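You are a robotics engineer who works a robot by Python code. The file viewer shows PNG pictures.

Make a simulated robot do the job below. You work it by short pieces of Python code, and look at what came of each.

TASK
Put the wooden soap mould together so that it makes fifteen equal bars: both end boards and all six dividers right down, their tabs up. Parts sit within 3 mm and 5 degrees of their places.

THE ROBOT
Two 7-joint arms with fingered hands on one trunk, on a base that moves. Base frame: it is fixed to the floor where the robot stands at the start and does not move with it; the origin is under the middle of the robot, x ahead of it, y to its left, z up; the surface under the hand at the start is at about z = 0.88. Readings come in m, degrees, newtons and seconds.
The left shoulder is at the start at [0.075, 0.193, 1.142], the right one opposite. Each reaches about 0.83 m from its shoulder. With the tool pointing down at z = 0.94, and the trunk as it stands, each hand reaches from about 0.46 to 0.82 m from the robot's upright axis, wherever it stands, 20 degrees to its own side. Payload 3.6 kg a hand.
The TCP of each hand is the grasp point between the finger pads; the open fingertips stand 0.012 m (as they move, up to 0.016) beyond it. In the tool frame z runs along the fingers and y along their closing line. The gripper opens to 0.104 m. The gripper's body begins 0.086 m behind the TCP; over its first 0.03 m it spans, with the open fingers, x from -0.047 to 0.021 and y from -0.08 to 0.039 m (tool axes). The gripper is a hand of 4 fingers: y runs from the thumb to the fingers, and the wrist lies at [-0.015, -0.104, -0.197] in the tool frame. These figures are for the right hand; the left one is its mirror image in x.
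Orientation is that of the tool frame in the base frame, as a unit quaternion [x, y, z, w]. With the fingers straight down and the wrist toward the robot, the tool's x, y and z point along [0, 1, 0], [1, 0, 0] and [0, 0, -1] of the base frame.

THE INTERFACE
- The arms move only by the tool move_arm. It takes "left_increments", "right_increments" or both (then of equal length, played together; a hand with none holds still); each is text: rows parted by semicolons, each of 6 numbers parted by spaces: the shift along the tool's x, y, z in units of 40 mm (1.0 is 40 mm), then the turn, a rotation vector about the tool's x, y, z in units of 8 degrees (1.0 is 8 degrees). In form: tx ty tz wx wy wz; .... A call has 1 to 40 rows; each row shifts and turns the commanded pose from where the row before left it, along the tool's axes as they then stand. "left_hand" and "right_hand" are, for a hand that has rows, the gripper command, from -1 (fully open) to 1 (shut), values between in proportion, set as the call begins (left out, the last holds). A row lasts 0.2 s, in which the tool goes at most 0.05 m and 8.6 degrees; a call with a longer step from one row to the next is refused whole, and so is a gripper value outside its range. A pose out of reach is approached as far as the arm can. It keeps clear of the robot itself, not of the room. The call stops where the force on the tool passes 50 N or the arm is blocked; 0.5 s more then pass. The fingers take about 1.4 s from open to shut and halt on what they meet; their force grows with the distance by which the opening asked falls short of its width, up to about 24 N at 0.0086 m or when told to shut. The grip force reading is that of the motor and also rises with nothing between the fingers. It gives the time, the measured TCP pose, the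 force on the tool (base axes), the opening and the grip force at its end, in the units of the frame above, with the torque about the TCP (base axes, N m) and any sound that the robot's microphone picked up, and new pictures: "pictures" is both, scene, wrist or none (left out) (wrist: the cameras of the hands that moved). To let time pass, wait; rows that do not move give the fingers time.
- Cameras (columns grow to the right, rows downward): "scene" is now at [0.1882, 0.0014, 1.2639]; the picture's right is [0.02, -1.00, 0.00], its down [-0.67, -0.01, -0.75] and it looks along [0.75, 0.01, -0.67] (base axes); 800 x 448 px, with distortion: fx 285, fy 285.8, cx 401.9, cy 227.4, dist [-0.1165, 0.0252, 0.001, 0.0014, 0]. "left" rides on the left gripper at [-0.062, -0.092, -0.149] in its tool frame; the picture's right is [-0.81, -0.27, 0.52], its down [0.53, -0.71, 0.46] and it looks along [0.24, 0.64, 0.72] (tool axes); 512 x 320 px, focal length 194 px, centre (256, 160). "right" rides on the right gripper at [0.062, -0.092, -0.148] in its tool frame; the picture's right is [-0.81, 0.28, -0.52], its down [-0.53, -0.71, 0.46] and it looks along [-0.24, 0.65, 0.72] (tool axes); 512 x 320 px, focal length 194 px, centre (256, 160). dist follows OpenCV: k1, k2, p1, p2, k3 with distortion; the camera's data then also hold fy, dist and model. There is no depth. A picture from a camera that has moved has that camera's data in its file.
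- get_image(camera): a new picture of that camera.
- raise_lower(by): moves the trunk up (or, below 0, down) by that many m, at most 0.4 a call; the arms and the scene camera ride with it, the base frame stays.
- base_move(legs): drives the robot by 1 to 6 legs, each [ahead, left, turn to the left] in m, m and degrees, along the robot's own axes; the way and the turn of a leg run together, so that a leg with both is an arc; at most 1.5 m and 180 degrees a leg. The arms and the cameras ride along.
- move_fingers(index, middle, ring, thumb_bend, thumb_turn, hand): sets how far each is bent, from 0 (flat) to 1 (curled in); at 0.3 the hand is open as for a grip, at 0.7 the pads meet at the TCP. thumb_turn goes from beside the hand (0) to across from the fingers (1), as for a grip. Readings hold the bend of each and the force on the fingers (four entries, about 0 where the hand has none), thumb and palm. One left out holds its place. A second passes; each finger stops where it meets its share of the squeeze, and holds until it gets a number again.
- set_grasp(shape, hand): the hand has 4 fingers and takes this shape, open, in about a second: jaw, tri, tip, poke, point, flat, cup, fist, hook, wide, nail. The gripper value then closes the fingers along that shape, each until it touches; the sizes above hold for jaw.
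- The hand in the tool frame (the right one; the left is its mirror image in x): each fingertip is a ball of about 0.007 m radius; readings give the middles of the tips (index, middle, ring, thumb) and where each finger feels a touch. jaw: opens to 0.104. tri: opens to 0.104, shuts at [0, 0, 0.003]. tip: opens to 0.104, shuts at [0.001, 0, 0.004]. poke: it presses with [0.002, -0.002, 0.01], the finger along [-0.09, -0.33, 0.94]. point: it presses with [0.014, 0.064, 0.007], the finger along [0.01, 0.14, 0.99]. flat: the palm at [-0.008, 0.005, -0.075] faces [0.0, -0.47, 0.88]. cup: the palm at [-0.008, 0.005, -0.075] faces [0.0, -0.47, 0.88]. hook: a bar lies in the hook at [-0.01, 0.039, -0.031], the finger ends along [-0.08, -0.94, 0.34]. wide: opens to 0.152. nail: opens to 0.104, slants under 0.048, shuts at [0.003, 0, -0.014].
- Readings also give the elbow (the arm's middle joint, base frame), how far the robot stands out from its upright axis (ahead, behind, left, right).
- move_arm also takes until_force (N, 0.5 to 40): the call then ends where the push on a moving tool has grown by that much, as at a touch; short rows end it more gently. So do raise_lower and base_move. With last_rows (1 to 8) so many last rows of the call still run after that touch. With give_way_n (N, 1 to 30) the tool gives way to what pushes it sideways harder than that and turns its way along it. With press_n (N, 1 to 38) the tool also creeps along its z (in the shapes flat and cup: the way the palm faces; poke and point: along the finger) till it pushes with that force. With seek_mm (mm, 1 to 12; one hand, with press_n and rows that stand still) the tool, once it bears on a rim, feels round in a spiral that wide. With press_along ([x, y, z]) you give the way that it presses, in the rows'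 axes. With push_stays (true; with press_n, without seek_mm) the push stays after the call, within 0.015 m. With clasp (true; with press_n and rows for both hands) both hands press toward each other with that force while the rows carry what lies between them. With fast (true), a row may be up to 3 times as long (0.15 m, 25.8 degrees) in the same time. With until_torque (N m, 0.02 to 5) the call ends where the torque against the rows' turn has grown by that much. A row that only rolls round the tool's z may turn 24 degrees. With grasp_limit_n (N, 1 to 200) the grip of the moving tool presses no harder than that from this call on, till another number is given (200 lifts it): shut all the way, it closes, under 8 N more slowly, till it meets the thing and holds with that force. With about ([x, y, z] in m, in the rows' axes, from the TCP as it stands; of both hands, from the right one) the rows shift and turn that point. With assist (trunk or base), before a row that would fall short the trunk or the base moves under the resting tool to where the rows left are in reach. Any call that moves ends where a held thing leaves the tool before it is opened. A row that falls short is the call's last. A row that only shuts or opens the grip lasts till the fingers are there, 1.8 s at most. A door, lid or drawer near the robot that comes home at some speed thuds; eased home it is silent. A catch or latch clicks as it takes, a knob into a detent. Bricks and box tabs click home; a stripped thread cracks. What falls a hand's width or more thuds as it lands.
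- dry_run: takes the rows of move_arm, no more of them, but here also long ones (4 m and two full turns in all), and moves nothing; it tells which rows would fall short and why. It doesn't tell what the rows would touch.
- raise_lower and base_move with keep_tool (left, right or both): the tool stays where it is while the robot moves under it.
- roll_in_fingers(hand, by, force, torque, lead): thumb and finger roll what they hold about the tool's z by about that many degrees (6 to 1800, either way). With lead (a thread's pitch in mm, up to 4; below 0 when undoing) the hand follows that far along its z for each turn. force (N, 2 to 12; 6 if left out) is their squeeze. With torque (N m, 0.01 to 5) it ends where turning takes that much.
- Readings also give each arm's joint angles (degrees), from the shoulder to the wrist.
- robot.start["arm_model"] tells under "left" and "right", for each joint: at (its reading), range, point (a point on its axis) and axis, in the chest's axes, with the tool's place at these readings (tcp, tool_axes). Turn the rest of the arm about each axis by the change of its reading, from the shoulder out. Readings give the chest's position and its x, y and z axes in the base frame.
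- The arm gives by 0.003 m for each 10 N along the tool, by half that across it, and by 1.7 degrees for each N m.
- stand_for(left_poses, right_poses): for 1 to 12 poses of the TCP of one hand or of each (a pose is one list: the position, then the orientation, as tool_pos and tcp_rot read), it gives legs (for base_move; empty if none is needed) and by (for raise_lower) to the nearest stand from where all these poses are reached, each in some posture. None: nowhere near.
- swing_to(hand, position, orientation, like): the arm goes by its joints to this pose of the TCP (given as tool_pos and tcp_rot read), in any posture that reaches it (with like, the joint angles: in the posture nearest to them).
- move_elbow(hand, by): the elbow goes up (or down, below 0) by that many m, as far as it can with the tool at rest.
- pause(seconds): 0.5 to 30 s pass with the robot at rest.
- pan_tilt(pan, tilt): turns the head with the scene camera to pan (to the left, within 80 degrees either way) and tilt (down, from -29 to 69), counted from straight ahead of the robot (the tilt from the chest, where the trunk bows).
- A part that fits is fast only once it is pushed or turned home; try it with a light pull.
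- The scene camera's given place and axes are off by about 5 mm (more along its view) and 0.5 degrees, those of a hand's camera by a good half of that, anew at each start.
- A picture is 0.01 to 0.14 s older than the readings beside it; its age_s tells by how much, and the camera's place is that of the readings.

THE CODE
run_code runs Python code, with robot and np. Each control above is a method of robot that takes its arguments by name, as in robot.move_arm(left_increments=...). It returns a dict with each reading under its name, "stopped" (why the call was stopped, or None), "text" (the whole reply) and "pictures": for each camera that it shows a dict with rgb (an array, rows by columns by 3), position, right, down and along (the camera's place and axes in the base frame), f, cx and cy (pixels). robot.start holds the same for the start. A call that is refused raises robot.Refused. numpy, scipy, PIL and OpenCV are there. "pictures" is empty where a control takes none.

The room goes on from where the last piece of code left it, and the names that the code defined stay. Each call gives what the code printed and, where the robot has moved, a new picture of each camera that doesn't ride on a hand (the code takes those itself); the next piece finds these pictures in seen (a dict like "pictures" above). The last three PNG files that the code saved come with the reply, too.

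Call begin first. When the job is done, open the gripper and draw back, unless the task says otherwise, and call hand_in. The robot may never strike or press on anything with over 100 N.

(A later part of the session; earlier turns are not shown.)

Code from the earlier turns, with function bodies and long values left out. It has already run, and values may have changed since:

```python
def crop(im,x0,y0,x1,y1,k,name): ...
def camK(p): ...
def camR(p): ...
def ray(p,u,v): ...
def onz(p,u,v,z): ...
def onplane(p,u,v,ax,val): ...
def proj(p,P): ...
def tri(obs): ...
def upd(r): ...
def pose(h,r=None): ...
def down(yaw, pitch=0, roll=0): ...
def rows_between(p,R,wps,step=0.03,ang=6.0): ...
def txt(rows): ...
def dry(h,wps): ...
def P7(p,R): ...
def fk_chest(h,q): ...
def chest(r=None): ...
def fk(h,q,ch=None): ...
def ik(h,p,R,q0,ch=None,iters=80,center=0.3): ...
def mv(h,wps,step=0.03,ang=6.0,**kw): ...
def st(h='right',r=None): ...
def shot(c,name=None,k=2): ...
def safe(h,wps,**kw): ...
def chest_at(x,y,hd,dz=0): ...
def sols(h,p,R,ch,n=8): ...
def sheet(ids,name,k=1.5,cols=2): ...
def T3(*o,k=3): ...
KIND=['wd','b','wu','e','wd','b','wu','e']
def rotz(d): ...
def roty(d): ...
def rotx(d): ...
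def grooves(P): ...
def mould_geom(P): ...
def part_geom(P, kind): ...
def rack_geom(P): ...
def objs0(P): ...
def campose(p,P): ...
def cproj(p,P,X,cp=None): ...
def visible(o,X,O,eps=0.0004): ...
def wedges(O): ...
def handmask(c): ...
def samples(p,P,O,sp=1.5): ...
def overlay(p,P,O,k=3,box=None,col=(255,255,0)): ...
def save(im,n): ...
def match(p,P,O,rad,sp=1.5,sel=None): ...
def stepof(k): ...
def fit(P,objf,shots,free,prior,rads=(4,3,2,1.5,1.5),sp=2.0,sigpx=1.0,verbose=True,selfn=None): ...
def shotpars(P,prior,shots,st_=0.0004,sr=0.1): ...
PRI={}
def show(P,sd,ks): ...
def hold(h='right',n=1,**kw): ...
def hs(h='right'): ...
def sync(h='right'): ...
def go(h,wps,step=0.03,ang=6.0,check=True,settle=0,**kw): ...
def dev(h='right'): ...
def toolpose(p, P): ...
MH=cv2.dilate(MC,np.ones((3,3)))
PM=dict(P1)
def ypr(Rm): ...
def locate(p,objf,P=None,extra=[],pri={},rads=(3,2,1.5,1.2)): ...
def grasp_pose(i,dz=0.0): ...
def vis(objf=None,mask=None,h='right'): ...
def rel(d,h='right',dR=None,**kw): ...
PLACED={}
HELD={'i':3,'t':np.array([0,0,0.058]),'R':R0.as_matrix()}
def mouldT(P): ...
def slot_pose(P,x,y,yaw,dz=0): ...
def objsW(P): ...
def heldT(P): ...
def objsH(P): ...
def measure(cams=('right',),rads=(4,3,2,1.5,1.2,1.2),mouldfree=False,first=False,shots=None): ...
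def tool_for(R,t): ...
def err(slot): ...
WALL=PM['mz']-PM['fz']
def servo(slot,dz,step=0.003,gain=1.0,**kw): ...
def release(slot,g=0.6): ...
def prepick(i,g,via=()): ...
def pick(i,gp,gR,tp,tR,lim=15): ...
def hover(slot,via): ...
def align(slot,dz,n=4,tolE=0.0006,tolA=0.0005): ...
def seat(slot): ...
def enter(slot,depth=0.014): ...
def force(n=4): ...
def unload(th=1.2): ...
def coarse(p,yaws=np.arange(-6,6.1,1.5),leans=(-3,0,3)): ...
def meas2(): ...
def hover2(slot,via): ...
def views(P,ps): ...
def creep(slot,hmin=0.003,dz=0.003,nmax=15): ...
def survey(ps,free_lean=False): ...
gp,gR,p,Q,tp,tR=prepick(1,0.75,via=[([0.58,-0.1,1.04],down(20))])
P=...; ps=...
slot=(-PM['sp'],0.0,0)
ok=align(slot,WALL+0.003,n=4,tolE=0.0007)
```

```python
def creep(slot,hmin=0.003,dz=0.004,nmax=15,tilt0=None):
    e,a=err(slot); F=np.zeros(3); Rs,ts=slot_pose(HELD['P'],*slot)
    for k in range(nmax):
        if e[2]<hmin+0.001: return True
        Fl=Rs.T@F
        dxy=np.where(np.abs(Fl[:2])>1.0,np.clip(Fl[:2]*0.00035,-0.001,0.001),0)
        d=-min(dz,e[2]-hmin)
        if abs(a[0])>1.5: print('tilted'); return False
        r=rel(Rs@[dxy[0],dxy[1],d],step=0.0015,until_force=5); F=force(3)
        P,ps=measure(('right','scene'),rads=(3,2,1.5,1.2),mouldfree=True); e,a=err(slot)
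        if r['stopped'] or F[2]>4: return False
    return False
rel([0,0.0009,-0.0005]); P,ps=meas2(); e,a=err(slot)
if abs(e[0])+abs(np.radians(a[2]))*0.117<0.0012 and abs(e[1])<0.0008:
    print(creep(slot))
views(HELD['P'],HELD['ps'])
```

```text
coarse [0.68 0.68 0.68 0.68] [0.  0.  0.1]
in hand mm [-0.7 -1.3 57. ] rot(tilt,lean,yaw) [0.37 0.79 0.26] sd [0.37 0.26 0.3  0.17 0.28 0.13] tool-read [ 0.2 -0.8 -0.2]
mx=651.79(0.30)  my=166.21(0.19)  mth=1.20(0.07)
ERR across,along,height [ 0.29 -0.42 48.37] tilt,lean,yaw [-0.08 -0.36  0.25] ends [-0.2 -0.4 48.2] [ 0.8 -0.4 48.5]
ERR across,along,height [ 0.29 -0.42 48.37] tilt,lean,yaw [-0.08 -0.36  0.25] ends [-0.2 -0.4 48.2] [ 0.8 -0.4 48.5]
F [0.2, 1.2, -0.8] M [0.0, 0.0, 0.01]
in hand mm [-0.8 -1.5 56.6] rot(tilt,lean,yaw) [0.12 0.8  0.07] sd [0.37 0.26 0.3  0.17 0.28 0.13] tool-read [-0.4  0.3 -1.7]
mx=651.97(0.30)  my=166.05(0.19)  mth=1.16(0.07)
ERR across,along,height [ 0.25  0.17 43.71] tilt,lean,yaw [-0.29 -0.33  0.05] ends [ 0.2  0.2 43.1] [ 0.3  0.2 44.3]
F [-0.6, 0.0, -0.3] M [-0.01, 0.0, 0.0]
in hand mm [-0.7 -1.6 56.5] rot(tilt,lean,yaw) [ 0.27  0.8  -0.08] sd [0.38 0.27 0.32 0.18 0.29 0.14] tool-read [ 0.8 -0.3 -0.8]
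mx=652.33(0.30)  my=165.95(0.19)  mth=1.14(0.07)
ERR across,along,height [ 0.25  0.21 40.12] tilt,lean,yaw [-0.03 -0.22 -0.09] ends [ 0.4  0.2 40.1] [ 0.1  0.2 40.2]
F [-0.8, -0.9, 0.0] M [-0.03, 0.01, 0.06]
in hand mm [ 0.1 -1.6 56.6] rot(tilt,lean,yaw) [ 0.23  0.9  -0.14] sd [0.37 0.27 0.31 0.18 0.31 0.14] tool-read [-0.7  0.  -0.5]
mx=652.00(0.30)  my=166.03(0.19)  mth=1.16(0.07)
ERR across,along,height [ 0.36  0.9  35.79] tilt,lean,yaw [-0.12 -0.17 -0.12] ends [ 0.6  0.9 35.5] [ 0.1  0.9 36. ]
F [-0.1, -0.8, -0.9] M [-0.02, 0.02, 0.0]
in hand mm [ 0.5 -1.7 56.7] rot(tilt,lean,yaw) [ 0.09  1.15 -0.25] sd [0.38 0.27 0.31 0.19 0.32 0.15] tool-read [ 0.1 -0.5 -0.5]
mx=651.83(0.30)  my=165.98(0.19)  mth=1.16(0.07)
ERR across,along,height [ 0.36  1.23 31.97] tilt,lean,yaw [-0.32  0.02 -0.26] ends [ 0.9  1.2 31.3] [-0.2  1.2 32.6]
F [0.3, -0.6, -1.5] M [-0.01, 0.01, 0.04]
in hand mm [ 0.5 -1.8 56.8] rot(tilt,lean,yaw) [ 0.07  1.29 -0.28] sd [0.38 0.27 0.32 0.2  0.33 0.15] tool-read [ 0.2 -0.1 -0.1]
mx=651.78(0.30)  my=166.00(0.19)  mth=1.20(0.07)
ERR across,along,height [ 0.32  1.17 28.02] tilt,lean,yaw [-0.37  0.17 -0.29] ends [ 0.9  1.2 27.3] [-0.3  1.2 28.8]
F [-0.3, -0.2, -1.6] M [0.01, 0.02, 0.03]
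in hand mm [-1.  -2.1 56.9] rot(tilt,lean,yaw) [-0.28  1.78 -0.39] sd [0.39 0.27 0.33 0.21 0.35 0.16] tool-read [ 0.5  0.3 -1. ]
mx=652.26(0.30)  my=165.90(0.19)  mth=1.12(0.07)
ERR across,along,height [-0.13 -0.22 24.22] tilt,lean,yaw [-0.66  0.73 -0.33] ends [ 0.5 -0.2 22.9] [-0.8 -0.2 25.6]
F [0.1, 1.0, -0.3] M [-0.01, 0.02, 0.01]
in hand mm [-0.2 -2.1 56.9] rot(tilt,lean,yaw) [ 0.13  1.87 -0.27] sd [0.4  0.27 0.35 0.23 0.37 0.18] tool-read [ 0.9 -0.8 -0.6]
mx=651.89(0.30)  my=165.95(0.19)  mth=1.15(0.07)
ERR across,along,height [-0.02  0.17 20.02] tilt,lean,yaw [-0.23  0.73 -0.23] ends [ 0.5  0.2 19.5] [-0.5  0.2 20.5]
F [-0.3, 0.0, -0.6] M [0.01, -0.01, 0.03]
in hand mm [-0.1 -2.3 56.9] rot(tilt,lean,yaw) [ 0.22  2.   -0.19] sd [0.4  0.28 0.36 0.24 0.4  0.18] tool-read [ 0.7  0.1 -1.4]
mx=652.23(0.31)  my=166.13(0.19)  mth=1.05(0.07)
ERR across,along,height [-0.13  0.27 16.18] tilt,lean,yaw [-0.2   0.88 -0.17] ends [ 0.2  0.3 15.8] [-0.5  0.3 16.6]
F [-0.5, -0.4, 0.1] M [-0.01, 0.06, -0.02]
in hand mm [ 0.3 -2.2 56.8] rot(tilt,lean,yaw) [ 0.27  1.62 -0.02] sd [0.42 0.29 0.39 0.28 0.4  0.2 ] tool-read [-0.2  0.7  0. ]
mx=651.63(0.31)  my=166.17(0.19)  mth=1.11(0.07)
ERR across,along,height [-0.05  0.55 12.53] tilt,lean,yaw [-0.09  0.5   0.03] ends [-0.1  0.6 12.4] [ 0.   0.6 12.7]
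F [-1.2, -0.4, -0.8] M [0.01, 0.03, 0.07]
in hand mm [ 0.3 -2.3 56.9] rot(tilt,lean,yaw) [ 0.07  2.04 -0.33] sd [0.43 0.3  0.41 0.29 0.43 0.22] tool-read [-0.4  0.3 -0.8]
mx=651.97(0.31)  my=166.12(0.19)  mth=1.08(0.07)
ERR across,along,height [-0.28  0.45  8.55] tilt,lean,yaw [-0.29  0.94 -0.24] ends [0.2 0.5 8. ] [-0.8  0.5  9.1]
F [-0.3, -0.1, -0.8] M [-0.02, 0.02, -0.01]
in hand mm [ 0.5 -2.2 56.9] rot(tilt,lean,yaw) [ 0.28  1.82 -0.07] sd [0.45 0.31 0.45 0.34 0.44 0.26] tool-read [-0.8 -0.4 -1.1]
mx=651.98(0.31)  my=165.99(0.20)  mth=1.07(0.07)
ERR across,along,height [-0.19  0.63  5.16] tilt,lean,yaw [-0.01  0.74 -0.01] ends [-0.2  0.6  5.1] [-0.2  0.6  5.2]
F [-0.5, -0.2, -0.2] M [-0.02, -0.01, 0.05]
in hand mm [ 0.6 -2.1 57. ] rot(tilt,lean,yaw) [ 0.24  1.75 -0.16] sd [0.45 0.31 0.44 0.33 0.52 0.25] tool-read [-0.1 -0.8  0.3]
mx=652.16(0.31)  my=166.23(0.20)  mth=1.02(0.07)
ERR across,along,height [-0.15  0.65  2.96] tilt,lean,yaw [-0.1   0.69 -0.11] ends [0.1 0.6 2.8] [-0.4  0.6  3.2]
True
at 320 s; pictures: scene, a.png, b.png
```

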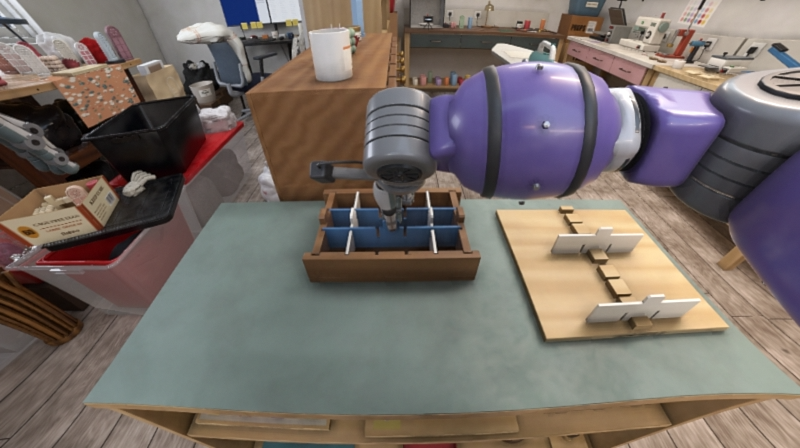

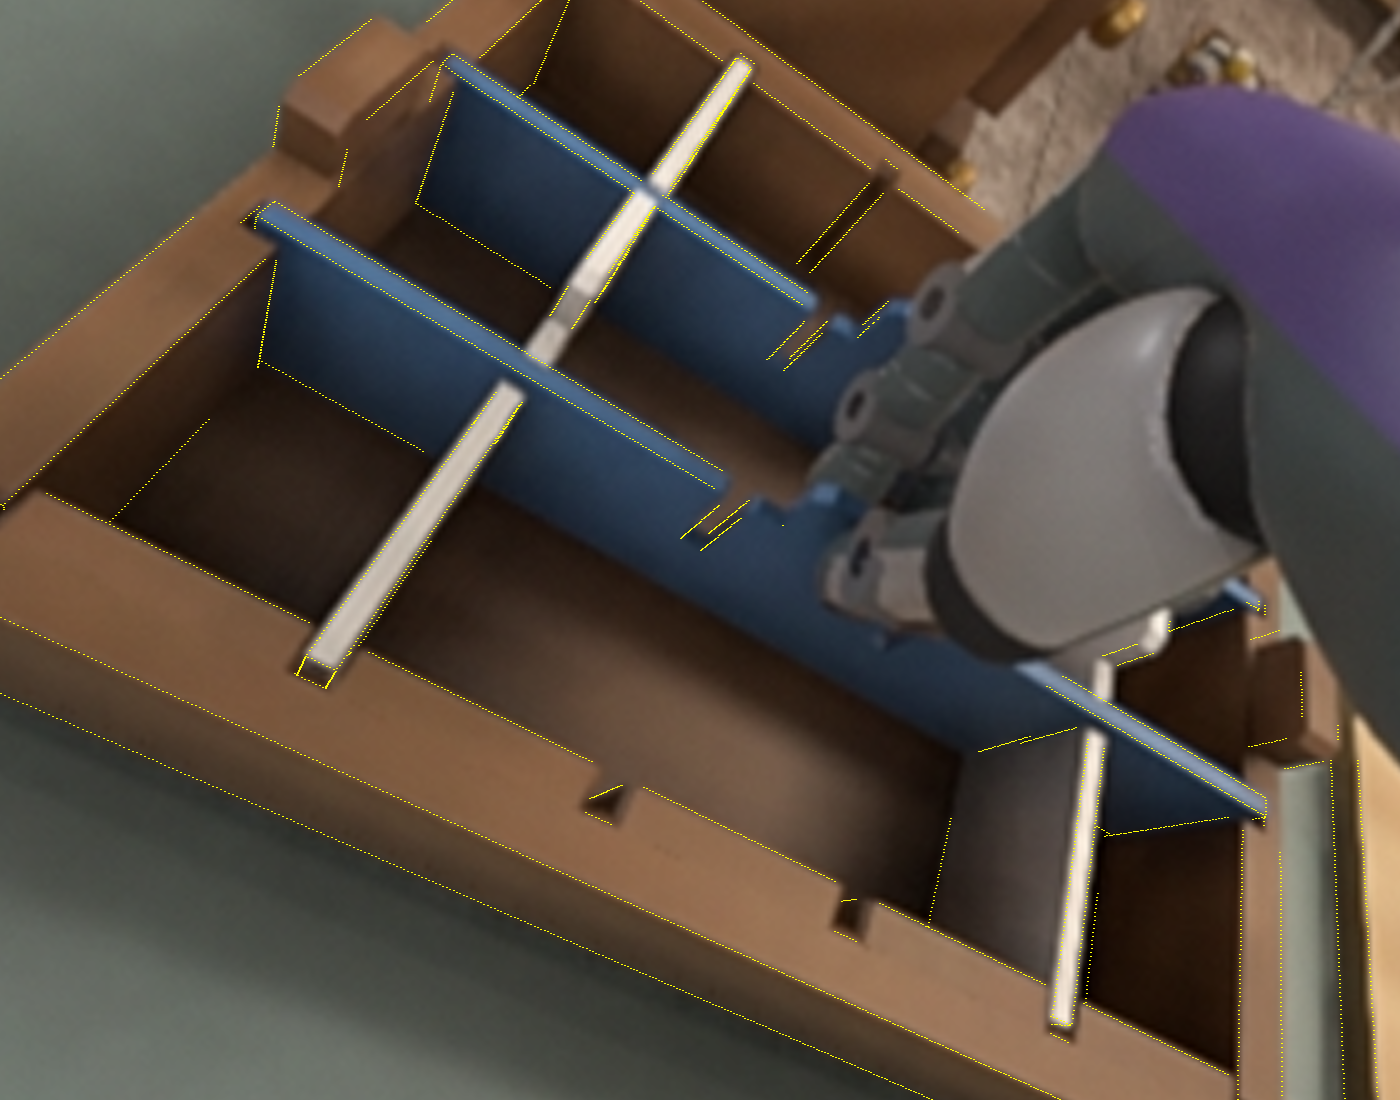

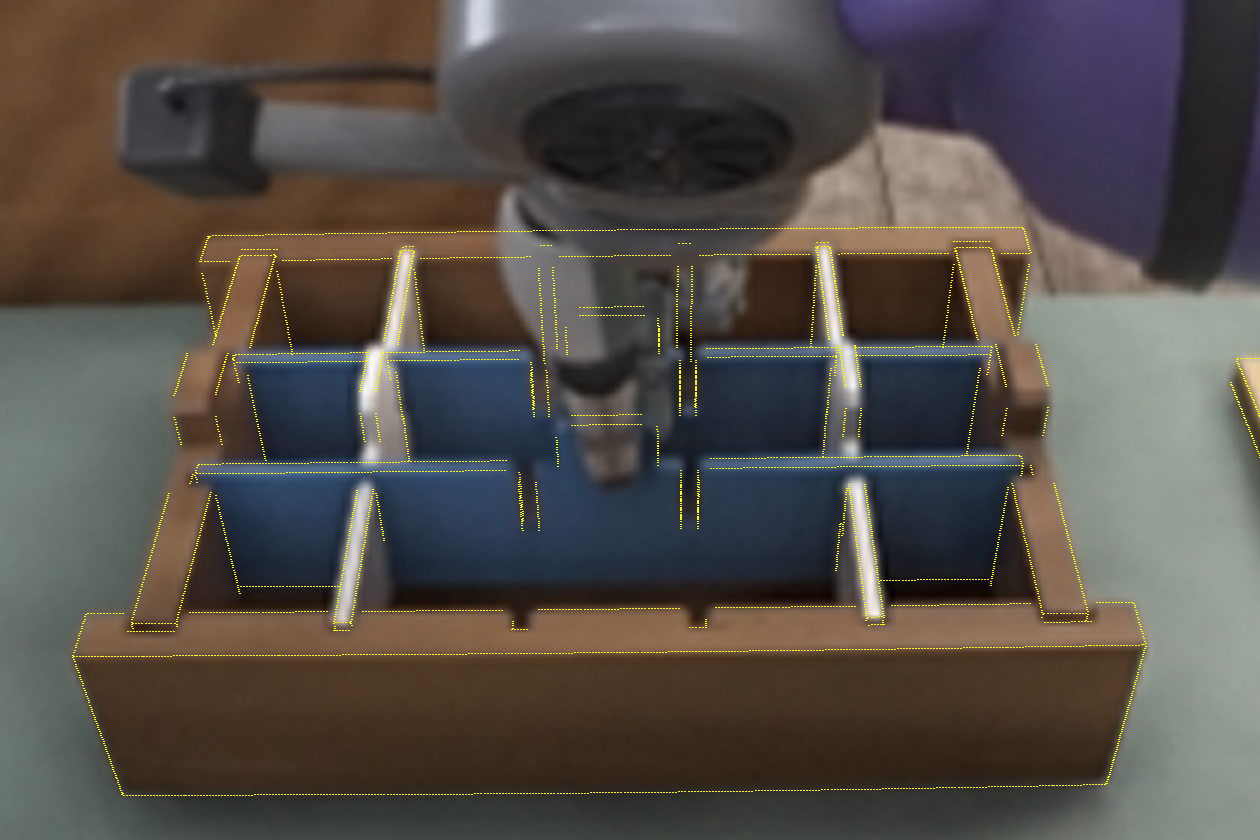

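```python
rel([0,-0.0005,0]); rel([0,0,-0.008],step=0.001,until_force=4); force()
P,ps=measure(('right','scene'),rads=(3,2,1.5,1.2),mouldfree=True); e,a=err(slot)
if e[2]<0.0012:
    release(slot,0.74)
    p=shot('right'); p['mask']=MH; ps=[p,shot('scene')]
    go('right',[([0.66,0.07,1.03],down(35))]); p=shot('right'); p['mask']=MH; ps+=[p,shot('scene')]
    P=survey(ps)
    for k in('mx','my','mth'): PM[k]=P[k]
    save(overlay(ps[2],P,objsW(P),k=4,box=(0,20,340,320)),'b.png')
    gp,gR,p,Q,tp,tR=prepick(4,0.75,via=[([0.62,-0.1,1.04],down(20))])
    save(overlay(p,Q,objsW(Q),k=5,box=(90,100,350,310)),'a.png')
```

```text
STOPPED stopped in row 6 (right hand): the force on the tool changed by as much as was asked; the commanded pose now lies on the row's line, as far along as the tool got
F [0.1, -0.6, 0.3] M [0.03, 0.01, 0.04]
in hand mm [ 1.  -1.8 56.6] rot(tilt,lean,yaw) [ 0.34  1.27 -0.29] sd [0.46 0.34 0.45 0.32 0.64 0.24] tool-read [ 0.3 -0.4 -0.7]
mx=652.06(0.31)  my=166.12(0.20)  mth=1.05(0.07)
ERR across,along,height [-0.04  0.86  0.65] tilt,lean,yaw [ 0.04  0.19 -0.23] ends [0.4 0.9 0.7] [-0.5  0.9  0.6]
w 0.0142 gf 0.1 bend [0.65, 0.65, 0.96, 0.65, 1.0] ff [0.0, 0.0, 0.0, 0.0, 0.0, 0.0] tips [[0.0087, 0.0134, 0.0037], [-0.009, 0.0141, 0.0037], [-0.0248, -0.0065, -0.0555], [-0.0009, -0.0157, 0.0032]] {} {}
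mx=651.83(0.22)  my=166.39(0.15)  mth=1.11(0.05)
e qx3=-0.38(0.39)  qy3=-0.66(0.36)  qz3=0.49(0.55)  a_q3=-0.12(0.16)  a_t3=-0.25(0.41)  a_l3=-0.51(0.46)
e qx7=0.20(0.31)  qy7=0.19(0.32)  qz7=0.43(0.44)  a_q7=-0.02(0.14)  a_t7=0.01(0.28)  a_l7=-0.11(0.39)
wu qx6=-0.03(0.33)  qy6=0.10(0.23)  qz6=0.69(0.40)  a_q6=-0.29(0.11)  a_t6=-0.05(0.28)  a_l6=-0.34(0.27)
wu qx2=-0.64(0.44)  qy2=0.00(0.27)  qz2=0.76(0.56)  a_q2=-0.17(0.11)  a_t2=0.12(0.43)  a_l2=0.27(0.31)
b qx5=0.56(0.40)  qy5=-0.32(0.22)  qz5=0.46(0.37)  a_q5=-0.00(0.19)  a_t5=0.20(0.24)  a_l5=-0.62(0.39)
b qx1=0.03(0.28)  qy1=0.66(0.21)  qz1=0.42(0.27)  a_q1=-0.29(0.10)  a_t1=-0.01(0.19)  a_l1=-0.32(0.33)
vis [ 0.6138 -0.2063  0.9808] [0.6128 0.1838 0.1822] read [ 0.6127 -0.206   0.9793]
target [ 0.6142 -0.2057  0.9504]
vis [ 0.6137 -0.2054  0.9695] [ 1.1188  0.0773 -0.3903] read [ 0.6141 -0.2049  0.9676]
w 0.0143 gf 0.1 bend [0.65, 0.65, 0.95, 0.65, 1.0] ff [0.1, 0.0, 0.0, 0.0, 0.0, 0.0] tips [[0.0087, 0.0134, 0.0037], [-0.009, 0.0141, 0.0037], [-0.0248, -0.0065, -0.0555], [-0.0009, -0.0157, 0.0032]] {} {}
at 334 s; pictures: scene, b.png, a.png
```

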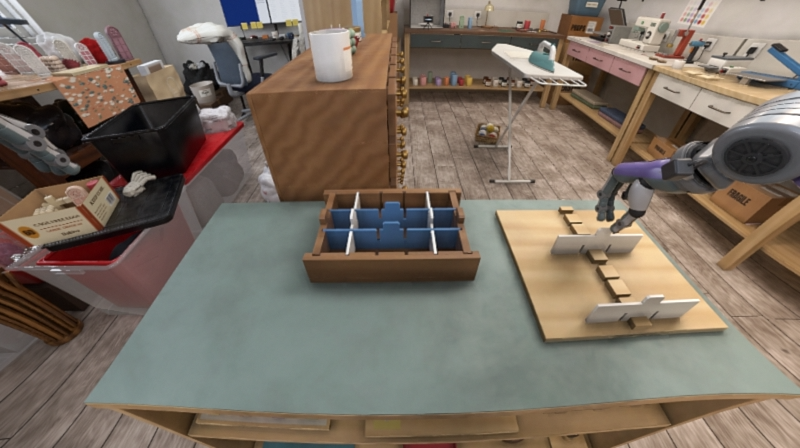

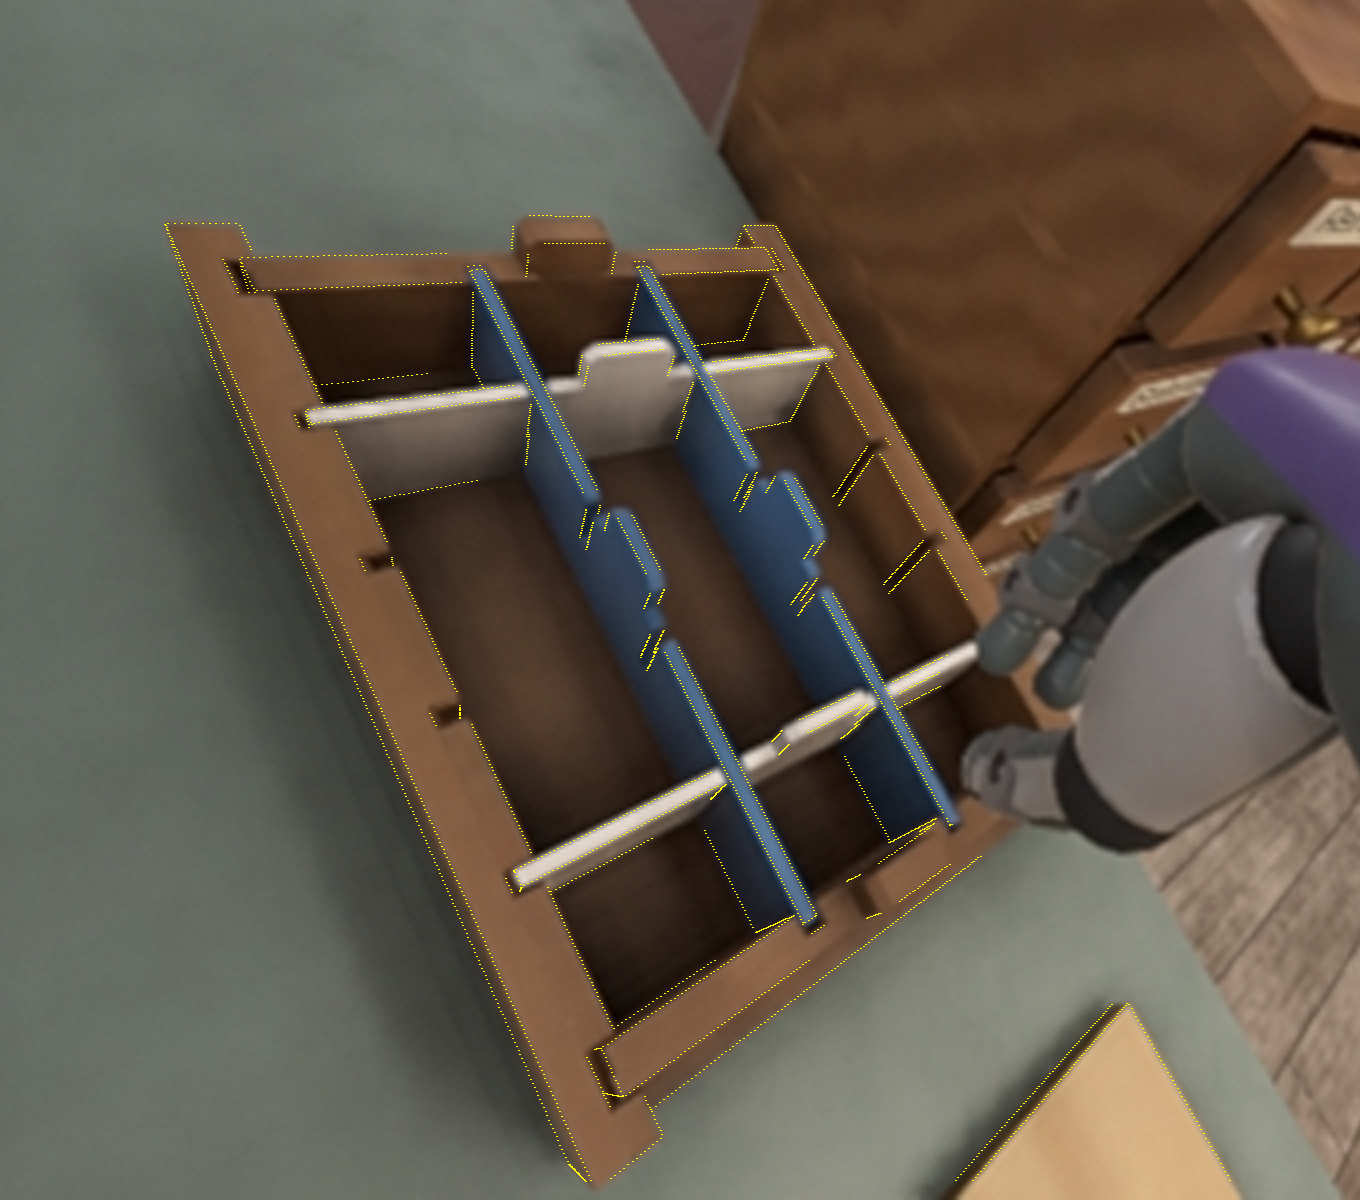

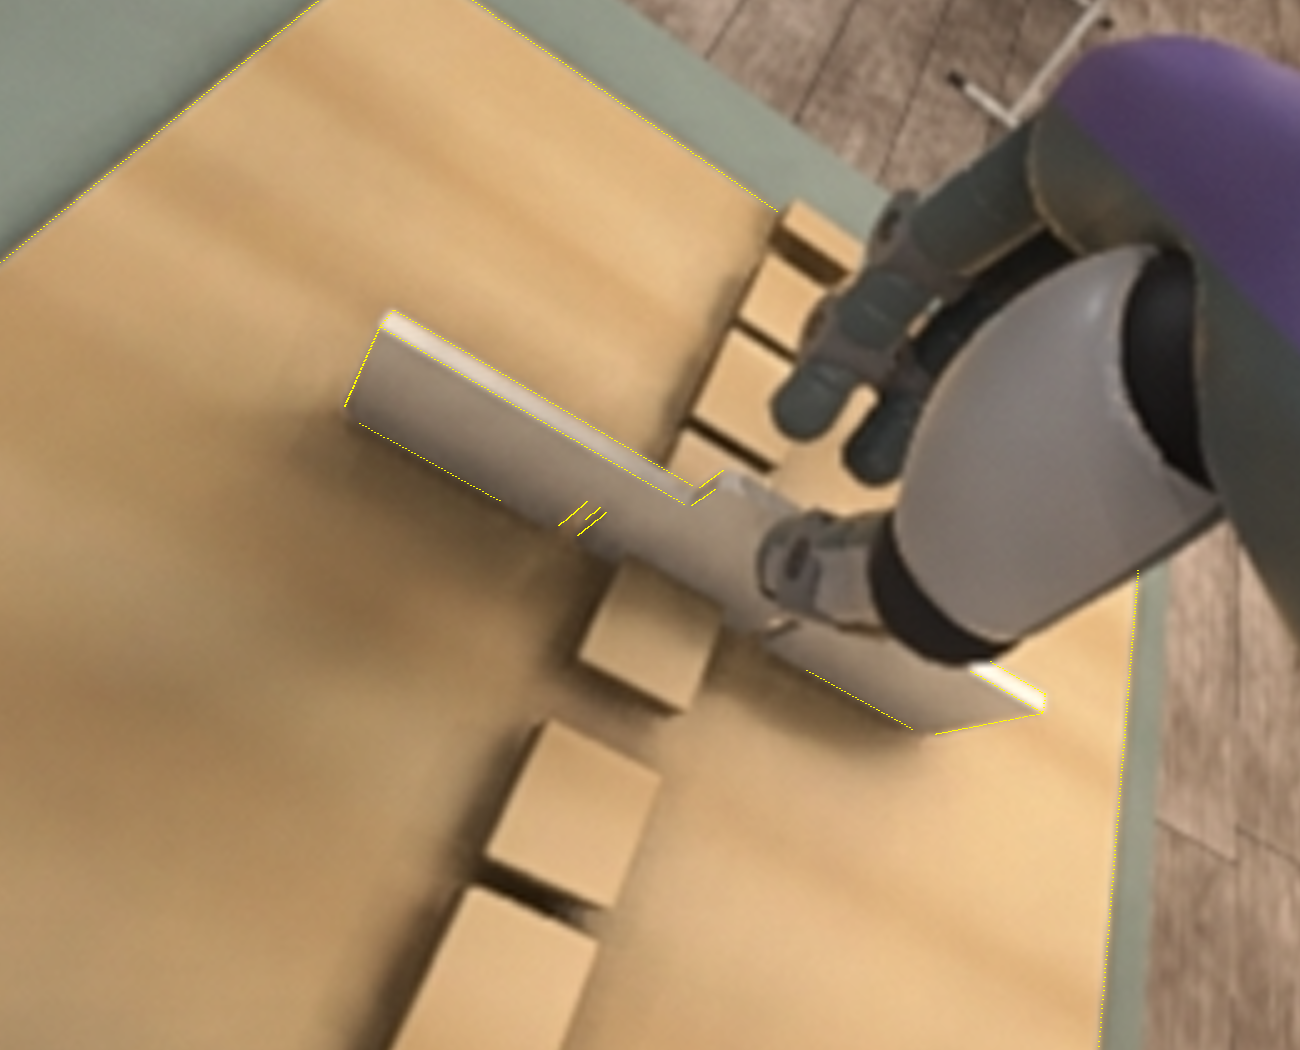

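```python
if pick(4,gp,gR,tp,tR,lim=12):
    ps=[shot('right'),shot('scene')]; coarse(ps[0]); P,ps=measure(shots=ps,rads=(2,1.5,1.2,1.2))
    save(overlay(ps[0],P,objsH(P),k=5,box=(90,100,350,310)),'c.png')
    slot=(0,0.5*PM['gp'],90)
    hover2(slot,[([0.64,-0.05,1.04],down(40))])
```

```text
w 0.0143 gf 0.1 bend [0.65, 0.65, 0.95, 0.65, 1.0] ff [0.1, 0.0, 0.0, 0.1, 0.0, 0.0] tips [[0.0087, 0.0134, 0.0037], [-0.009, 0.0141, 0.0037], [-0.0248, -0.0065, -0.0555], [-0.0009, -0.0157, 0.0032]] {} {}
vis [ 0.6139 -0.2051  0.951 ] [ 0.8357 -0.2229 -0.0064] read [ 0.613  -0.2053  0.9511]
right t 338.2 p [ 0.6137 -0.2042  0.9508] ypr [ 0.89 -0.24 -0.08] F [0.9, 0.2, 0.2] M [0.02, -0.04, 0.04] w 0.0006 q [120.9, 78.3, -90.5, 108.9, 69.9, -58.6, 35.3]
w 0.0006 gf 12.4 bend [0.7, 0.7, 1.0, 0.69, 1.0] ff [5.0, 5.8, 0.1, 0.0, 10.4, 0.0] tips [[0.0072, 0.007, 0.0037], [-0.0087, 0.0063, 0.0033], [-0.0257, -0.0061, -0.0632], [-0.0008, -0.0077, 0.0029]] {'right_touch': [[0.0077, 0.0027, 0.0035], [-0.0089, 0.0009, 0.0037], None, [0.0, -0.0012, 0.0022]]} {}
right t 341.5 p [ 0.6129 -0.2055  1.0296] ypr [ 0.89 -0.08 -0.08] F [-0.1, 0.3, 0.5] M [0.0, -0.01, 0.0] w 0.0006 q [128.7, 76.7, -84.9, 106.7, 77.4, -70.1, 31.0]
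w 0.0006 gf 12.2 bend [0.7, 0.7, 1.0, 0.7, 1.0] ff [5.1, 5.1, 0.0, 0.0, 10.2, 0.0] tips [[0.0072, 0.007, 0.0037], [-0.0087, 0.0063, 0.0033], [-0.0248, -0.0039, -0.0656], [-0.0003, -0.0075, 0.0017]] {'right_touch': [[0.0082, 0.0025, 0.003], [-0.0088, 0.0016, 0.0043], None, [0.0001, -0.0022, 0.0035]]} {}
coarse [0.66 0.66 0.66 0.66] [ 0.5  3.5 -1.6]
in hand mm [-0.  -3.6 57.7] rot(tilt,lean,yaw) [ 0.68  3.62 -1.43] sd [0.39 0.27 0.33 0.25 0.34 0.18] tool-read [-0.2 -0.4  0.6]
[0.6506 0.1894 1.0232]
right t 346.9 p [0.6506 0.1889 1.0244] ypr [92.66 -0.71  4.03] F [-0.2, 0.0, -0.4] M [0.02, -0.01, -0.02] w 0.0 q [121.5, 19.3, -78.1, 68.0, 114.7, -72.0, -46.0]
w 0.0 gf 12.1 bend [0.7, 0.7, 1.0, 0.7, 1.0] ff [5.0, 6.0, 0.0, 0.1, 10.9, 0.0] tips [[0.0092, 0.0077, 0.0041], [-0.0087, 0.0063, 0.0033], [-0.0248, -0.0039, -0.0656], [0.0007, -0.0078, 0.0033]] {'right_touch': [[0.0096, 0.0019, 0.0031], [-0.0088, 0.0015, 0.004], None, [-0.0001, -0.0014, 0.0026]]} {}
coarse [0.82 0.82 0.82 0.82] [0.4 0.2 0.5]
in hand mm [ 0.6 -4.1 57.2] rot(tilt,lean,yaw) [ 1.02  3.99 -0.97] sd [0.28 0.4  0.34 0.25 0.24 0.13] tool-read [-1.9 -1.4  0.3]
mx=651.62(0.34)  my=166.16(0.23)  mth=1.04(0.07)
ERR across,along,height [-1.89  2.31 72.31] tilt,lean,yaw [0.25 0.12 0.59] ends [-2.8  2.3 72.7] [-1.   2.3 71.9]
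coarse [0.79 0.79 0.79 0.79] [-0.2 -0.2 -0.1]
in hand mm [ 0.6 -3.9 57.5] rot(tilt,lean,yaw) [ 0.79  3.83 -1.06] sd [0.28 0.41 0.33 0.26 0.24 0.13] tool-read [-0.3 -1.1 -0.5]
mx=651.86(0.34)  my=166.13(0.23)  mth=1.03(0.07)
ERR across,along,height [ 1.26  0.14 56.7 ] tilt,lean,yaw [ 0.06 -0.05 -0.01] ends [ 1.3  0.1 56.8] [ 1.2  0.1 56.6]
coarse [0.83 0.83 0.83 0.83] [ 0.2  0.2 -0.3]
in hand mm [ 0.8 -4.1 57.3] rot(tilt,lean,yaw) [ 0.97  4.06 -1.37] sd [0.28 0.4  0.32 0.26 0.24 0.13] tool-read [-0.  -0.1  1.4]
mx=651.85(0.33)  my=166.26(0.23)  mth=1.03(0.07)
ERR across,along,height [-0.24 -0.57 50.25] tilt,lean,yaw [-0.21  0.22 -0.35] ends [ 0.3 -0.6 49.9] [-0.7 -0.6 50.6]
at 349 s; pictures: scene, c.png, a.png, b.png
```

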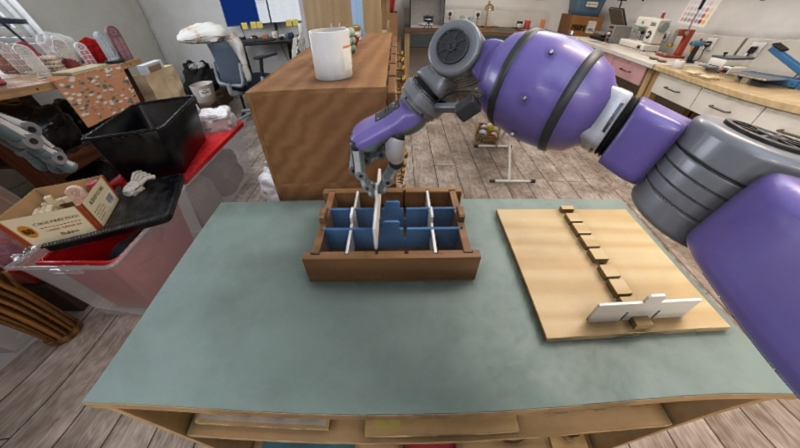

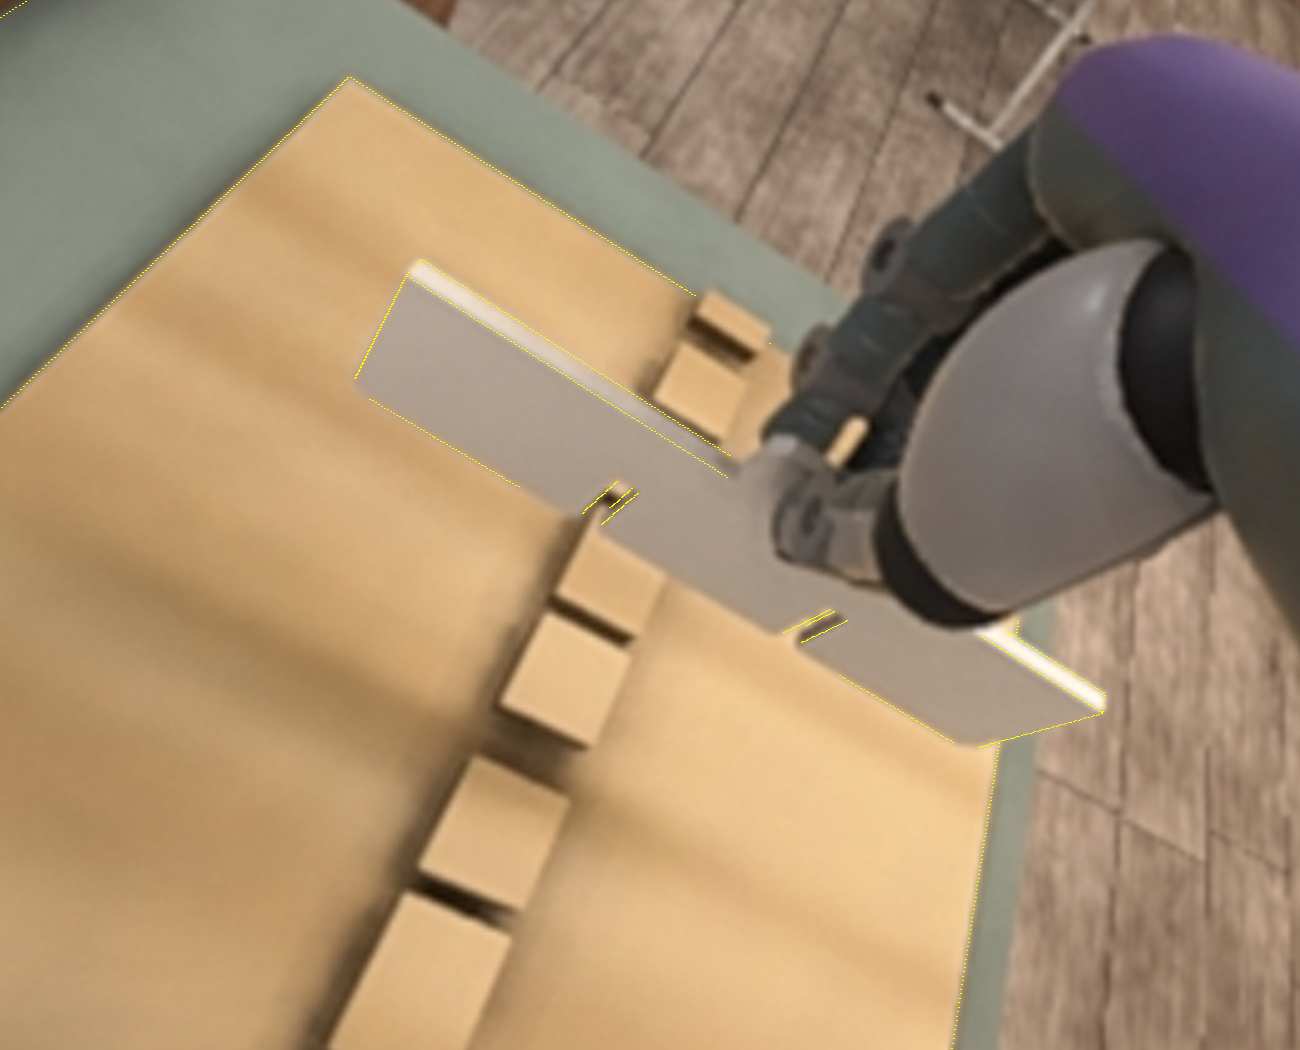

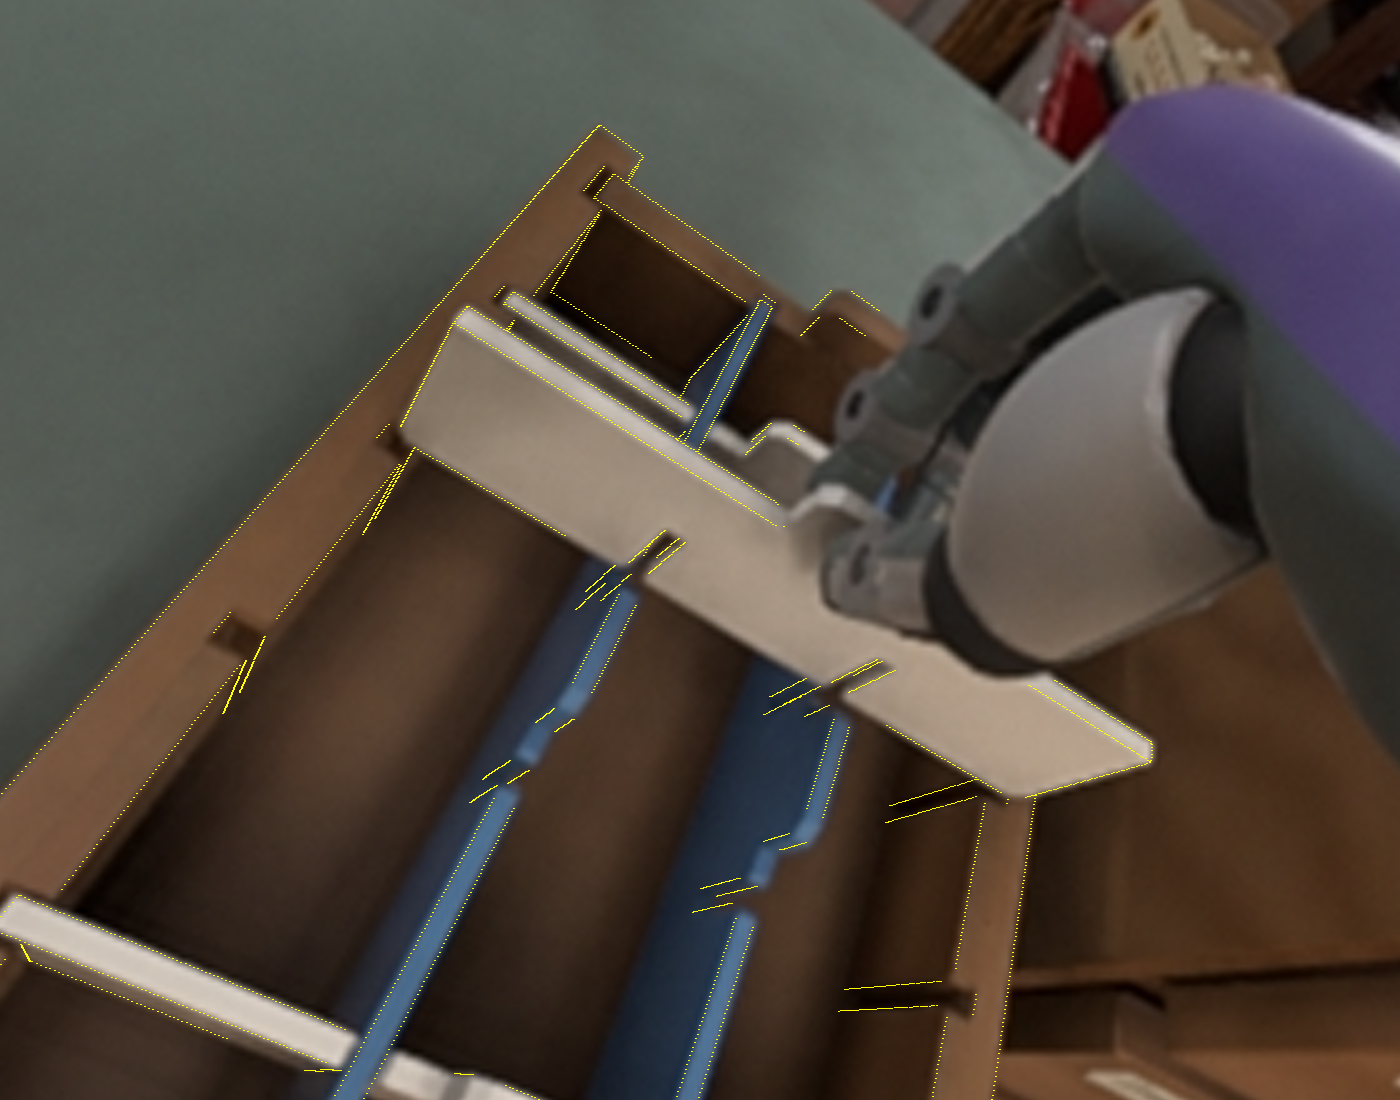

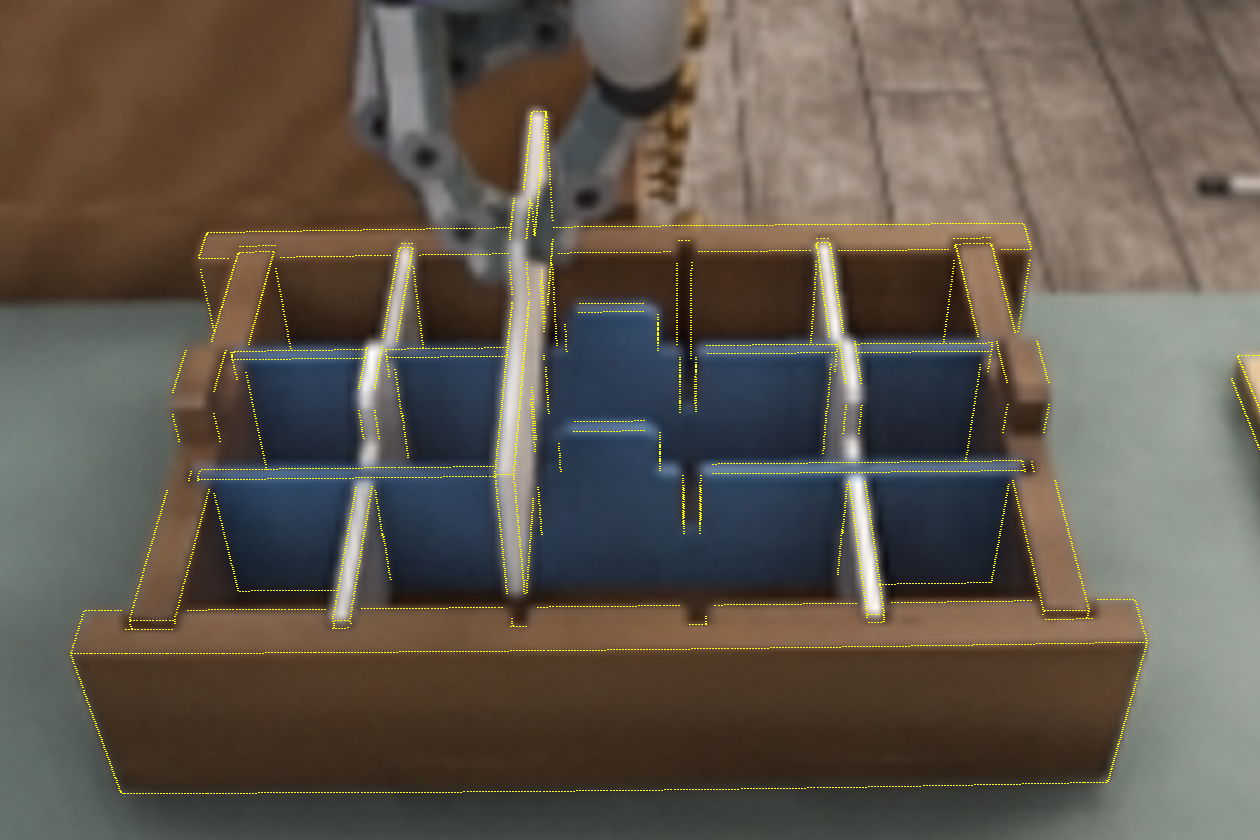

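```python
ok=align(slot,WALL+0.003,n=3,tolE=0.0007); print(ok)
e,a=err(slot)
if abs(e[0])+abs(np.radians(a[2]))*0.083<0.0011 and abs(e[1])<0.0008:
    print(creep(slot))
views(HELD['P'],HELD['ps'])
```

```text
ERR across,along,height [-0.24 -0.57 50.25] tilt,lean,yaw [-0.21  0.22 -0.35] ends [ 0.3 -0.6 49.9] [-0.7 -0.6 50.6]
in hand mm [ 0.8 -4.1 57.2] rot(tilt,lean,yaw) [ 0.95  4.07 -1.37] sd [0.28 0.4  0.32 0.26 0.24 0.13] tool-read [-1.5 -1.7  1.6]
mx=651.42(0.33)  my=166.20(0.22)  mth=1.07(0.07)
ERR across,along,height [-0.24 -0.64 48.06] tilt,lean,yaw [-0.34  0.2  -0.34] ends [ 0.3 -0.6 47.6] [-0.7 -0.6 48.6]
in hand mm [ 0.8 -4.1 57.4] rot(tilt,lean,yaw) [ 0.97  4.1  -1.35] sd [0.28 0.4  0.31 0.25 0.24 0.13] tool-read [-0.7 -1.6  1.5]
mx=651.49(0.33)  my=166.26(0.23)  mth=1.09(0.07)
ERR across,along,height [ 0.53  0.52 48.47] tilt,lean,yaw [ 0.08 -0.35  0.23] ends [ 0.2  0.5 48.6] [ 0.9  0.5 48.4]
in hand mm [ 0.8 -4.1 57.2] rot(tilt,lean,yaw) [ 0.96  4.01 -1.37] sd [0.28 0.4  0.31 0.25 0.24 0.13] tool-read [-0.6 -1.4  0.1]
mx=651.75(0.33)  my=166.24(0.23)  mth=1.07(0.07)
ERR across,along,height [ 0.22  0.76 47.22] tilt,lean,yaw [ 0.33 -0.28  0.21] ends [-0.1  0.8 47.7] [ 0.5  0.8 46.7]
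False
ERR across,along,height [ 0.22  0.76 47.22] tilt,lean,yaw [ 0.33 -0.28  0.21] ends [-0.1  0.8 47.7] [ 0.5  0.8 46.7]
ERR across,along,height [ 0.22  0.76 47.22] tilt,lean,yaw [ 0.33 -0.28  0.21] ends [-0.1  0.8 47.7] [ 0.5  0.8 46.7]
F [-0.1, -0.4, 0.4] M [0.01, 0.0, 0.0]
in hand mm [ 0.8 -4.2 57.3] rot(tilt,lean,yaw) [ 0.92  4.13 -1.51] sd [0.28 0.4  0.31 0.25 0.24 0.13] tool-read [-0.5 -1.2  0.1]
mx=651.71(0.33)  my=166.10(0.23)  mth=1.07(0.07)
ERR across,along,height [-0.42  0.6  43.03] tilt,lean,yaw [0.22 0.2  0.05] ends [-0.5  0.6 43.3] [-0.3  0.6 42.7]
F [-0.1, 0.5, 0.2] M [0.01, 0.0, 0.02]
in hand mm [ 0.8 -4.1 57.3] rot(tilt,lean,yaw) [ 0.92  4.07 -1.5 ] sd [0.28 0.4  0.31 0.25 0.24 0.13] tool-read [-0.7 -0.5 -0.4]
mx=651.68(0.33)  my=166.27(0.23)  mth=1.08(0.07)
ERR across,along,height [-0.4   0.53 39.16] tilt,lean,yaw [0.26 0.2  0.06] ends [-0.5  0.5 39.5] [-0.3  0.5 38.8]
F [0.4, 0.9, -0.3] M [-0.01, 0.0, 0.01]
in hand mm [ 0.9 -3.4 57.4] rot(tilt,lean,yaw) [ 0.94  3.35 -1.72] sd [0.28 0.41 0.31 0.26 0.25 0.14] tool-read [-1.9 -1.2  0.2]
mx=651.46(0.34)  my=166.34(0.23)  mth=1.09(0.07)
ERR across,along,height [-0.55  0.55 35.4 ] tilt,lean,yaw [ 0.23 -0.51 -0.15] ends [-0.3  0.5 35.7] [-0.8  0.5 35.1]
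F [-0.2, -0.2, -1.9] M [0.0, 0.0, -0.02]
in hand mm [ 0.8 -3.3 57.5] rot(tilt,lean,yaw) [ 0.91  3.32 -1.72] sd [0.29 0.41 0.32 0.27 0.26 0.14] tool-read [-1.2 -0.8  0.8]
mx=651.49(0.34)  my=166.29(0.23)  mth=1.09(0.07)
ERR across,along,height [-0.43  0.43 31.46] tilt,lean,yaw [ 0.24 -0.58 -0.14] ends [-0.2  0.4 31.8] [-0.6  0.4 31.1]
F [0.3, -0.7, -0.8] M [-0.01, 0.03, -0.01]
in hand mm [ 0.8 -3.4 57.5] rot(tilt,lean,yaw) [ 0.98  3.39 -1.69] sd [0.29 0.42 0.32 0.29 0.27 0.15] tool-read [-0.1 -1.1  0.6]
mx=651.75(0.34)  my=166.33(0.23)  mth=1.06(0.07)
ERR across,along,height [-0.43  0.33 27.53] tilt,lean,yaw [ 0.34 -0.49 -0.11] ends [-0.3  0.3 28. ] [-0.6  0.3 27. ]
F [0.3, 0.0, -0.2] M [-0.02, 0.0, -0.03]
in hand mm [ 0.8 -3.9 57.5] rot(tilt,lean,yaw) [ 0.91  3.97 -1.58] sd [0.29 0.42 0.32 0.29 0.27 0.16] tool-read [-1.6 -0.6 -0.1]
mx=651.60(0.34)  my=166.18(0.23)  mth=1.09(0.07)
ERR across,along,height [-0.28  0.14 23.54] tilt,lean,yaw [0.23 0.04 0.01] ends [-0.3  0.1 23.9] [-0.3  0.1 23.2]
F [-0.3, 0.1, 0.3] M [-0.03, 0.04, -0.01]
in hand mm [ 0.8 -3.7 57.4] rot(tilt,lean,yaw) [ 0.84  3.72 -1.85] sd [0.29 0.43 0.32 0.29 0.28 0.16] tool-read [-0.2 -0.4 -0.6]
mx=651.38(0.34)  my=166.23(0.23)  mth=1.08(0.08)
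ERR across,along,height [-0.1   0.01 19.83] tilt,lean,yaw [ 0.17 -0.16 -0.29] ends [ 0.3  0.  20.1] [-0.5  0.  19.6]
F [0.0, -0.2, 0.0] M [0.0, -0.01, -0.01]
in hand mm [ 1.  -3.8 57.4] rot(tilt,lean,yaw) [ 0.85  3.79 -1.99] sd [0.29 0.44 0.33 0.3  0.29 0.17] tool-read [-0.6 -2.  -0.4]
mx=651.75(0.34)  my=166.41(0.23)  mth=1.07(0.08)
ERR across,along,height [-0.18  0.14 15.9 ] tilt,lean,yaw [ 0.24 -0.01 -0.4 ] ends [ 0.4  0.1 16.2] [-0.8  0.1 15.5]
F [0.3, 0.0, 0.5] M [0.01, -0.04, 0.0]
in hand mm [ 1.  -3.7 57.5] rot(tilt,lean,yaw) [ 0.98  3.59 -1.92] sd [0.3  0.45 0.33 0.31 0.29 0.18] tool-read [-0.3 -0.2 -0.9]
mx=651.62(0.34)  my=166.26(0.23)  mth=1.06(0.08)
ERR across,along,height [-0.12  0.13 11.91] tilt,lean,yaw [ 0.37 -0.26 -0.34] ends [ 0.4  0.1 12.5] [-0.6  0.1 11.4]
F [-0.3, 0.0, -0.9] M [-0.01, 0.03, 0.0]
in hand mm [ 1.1 -3.4 57.6] rot(tilt,lean,yaw) [ 1.12  3.53 -1.85] sd [0.3  0.45 0.34 0.32 0.31 0.18] tool-read [-1.1  0.5 -1.6]
mx=651.53(0.35)  my=166.39(0.23)  mth=1.08(0.08)
ERR across,along,height [0.01 0.2  8.24] tilt,lean,yaw [ 0.49 -0.27 -0.25] ends [0.4 0.2 9. ] [-0.4  0.2  7.5]
F [-0.2, -0.3, -1.1] M [0.0, -0.02, 0.04]
in hand mm [ 0.9 -3.6 57.6] rot(tilt,lean,yaw) [ 0.98  3.62 -1.89] sd [0.31 0.48 0.36 0.34 0.31 0.2 ] tool-read [-0.8 -0.4  0.6]
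mx=651.57(0.35)  my=166.34(0.23)  mth=1.07(0.08)
ERR across,along,height [-0.04  0.13  3.91] tilt,lean,yaw [ 0.32 -0.21 -0.31] ends [0.4 0.1 4.4] [-0.5  0.1  3.4]
True
at 369 s; pictures: scene, a.png, b.png
```

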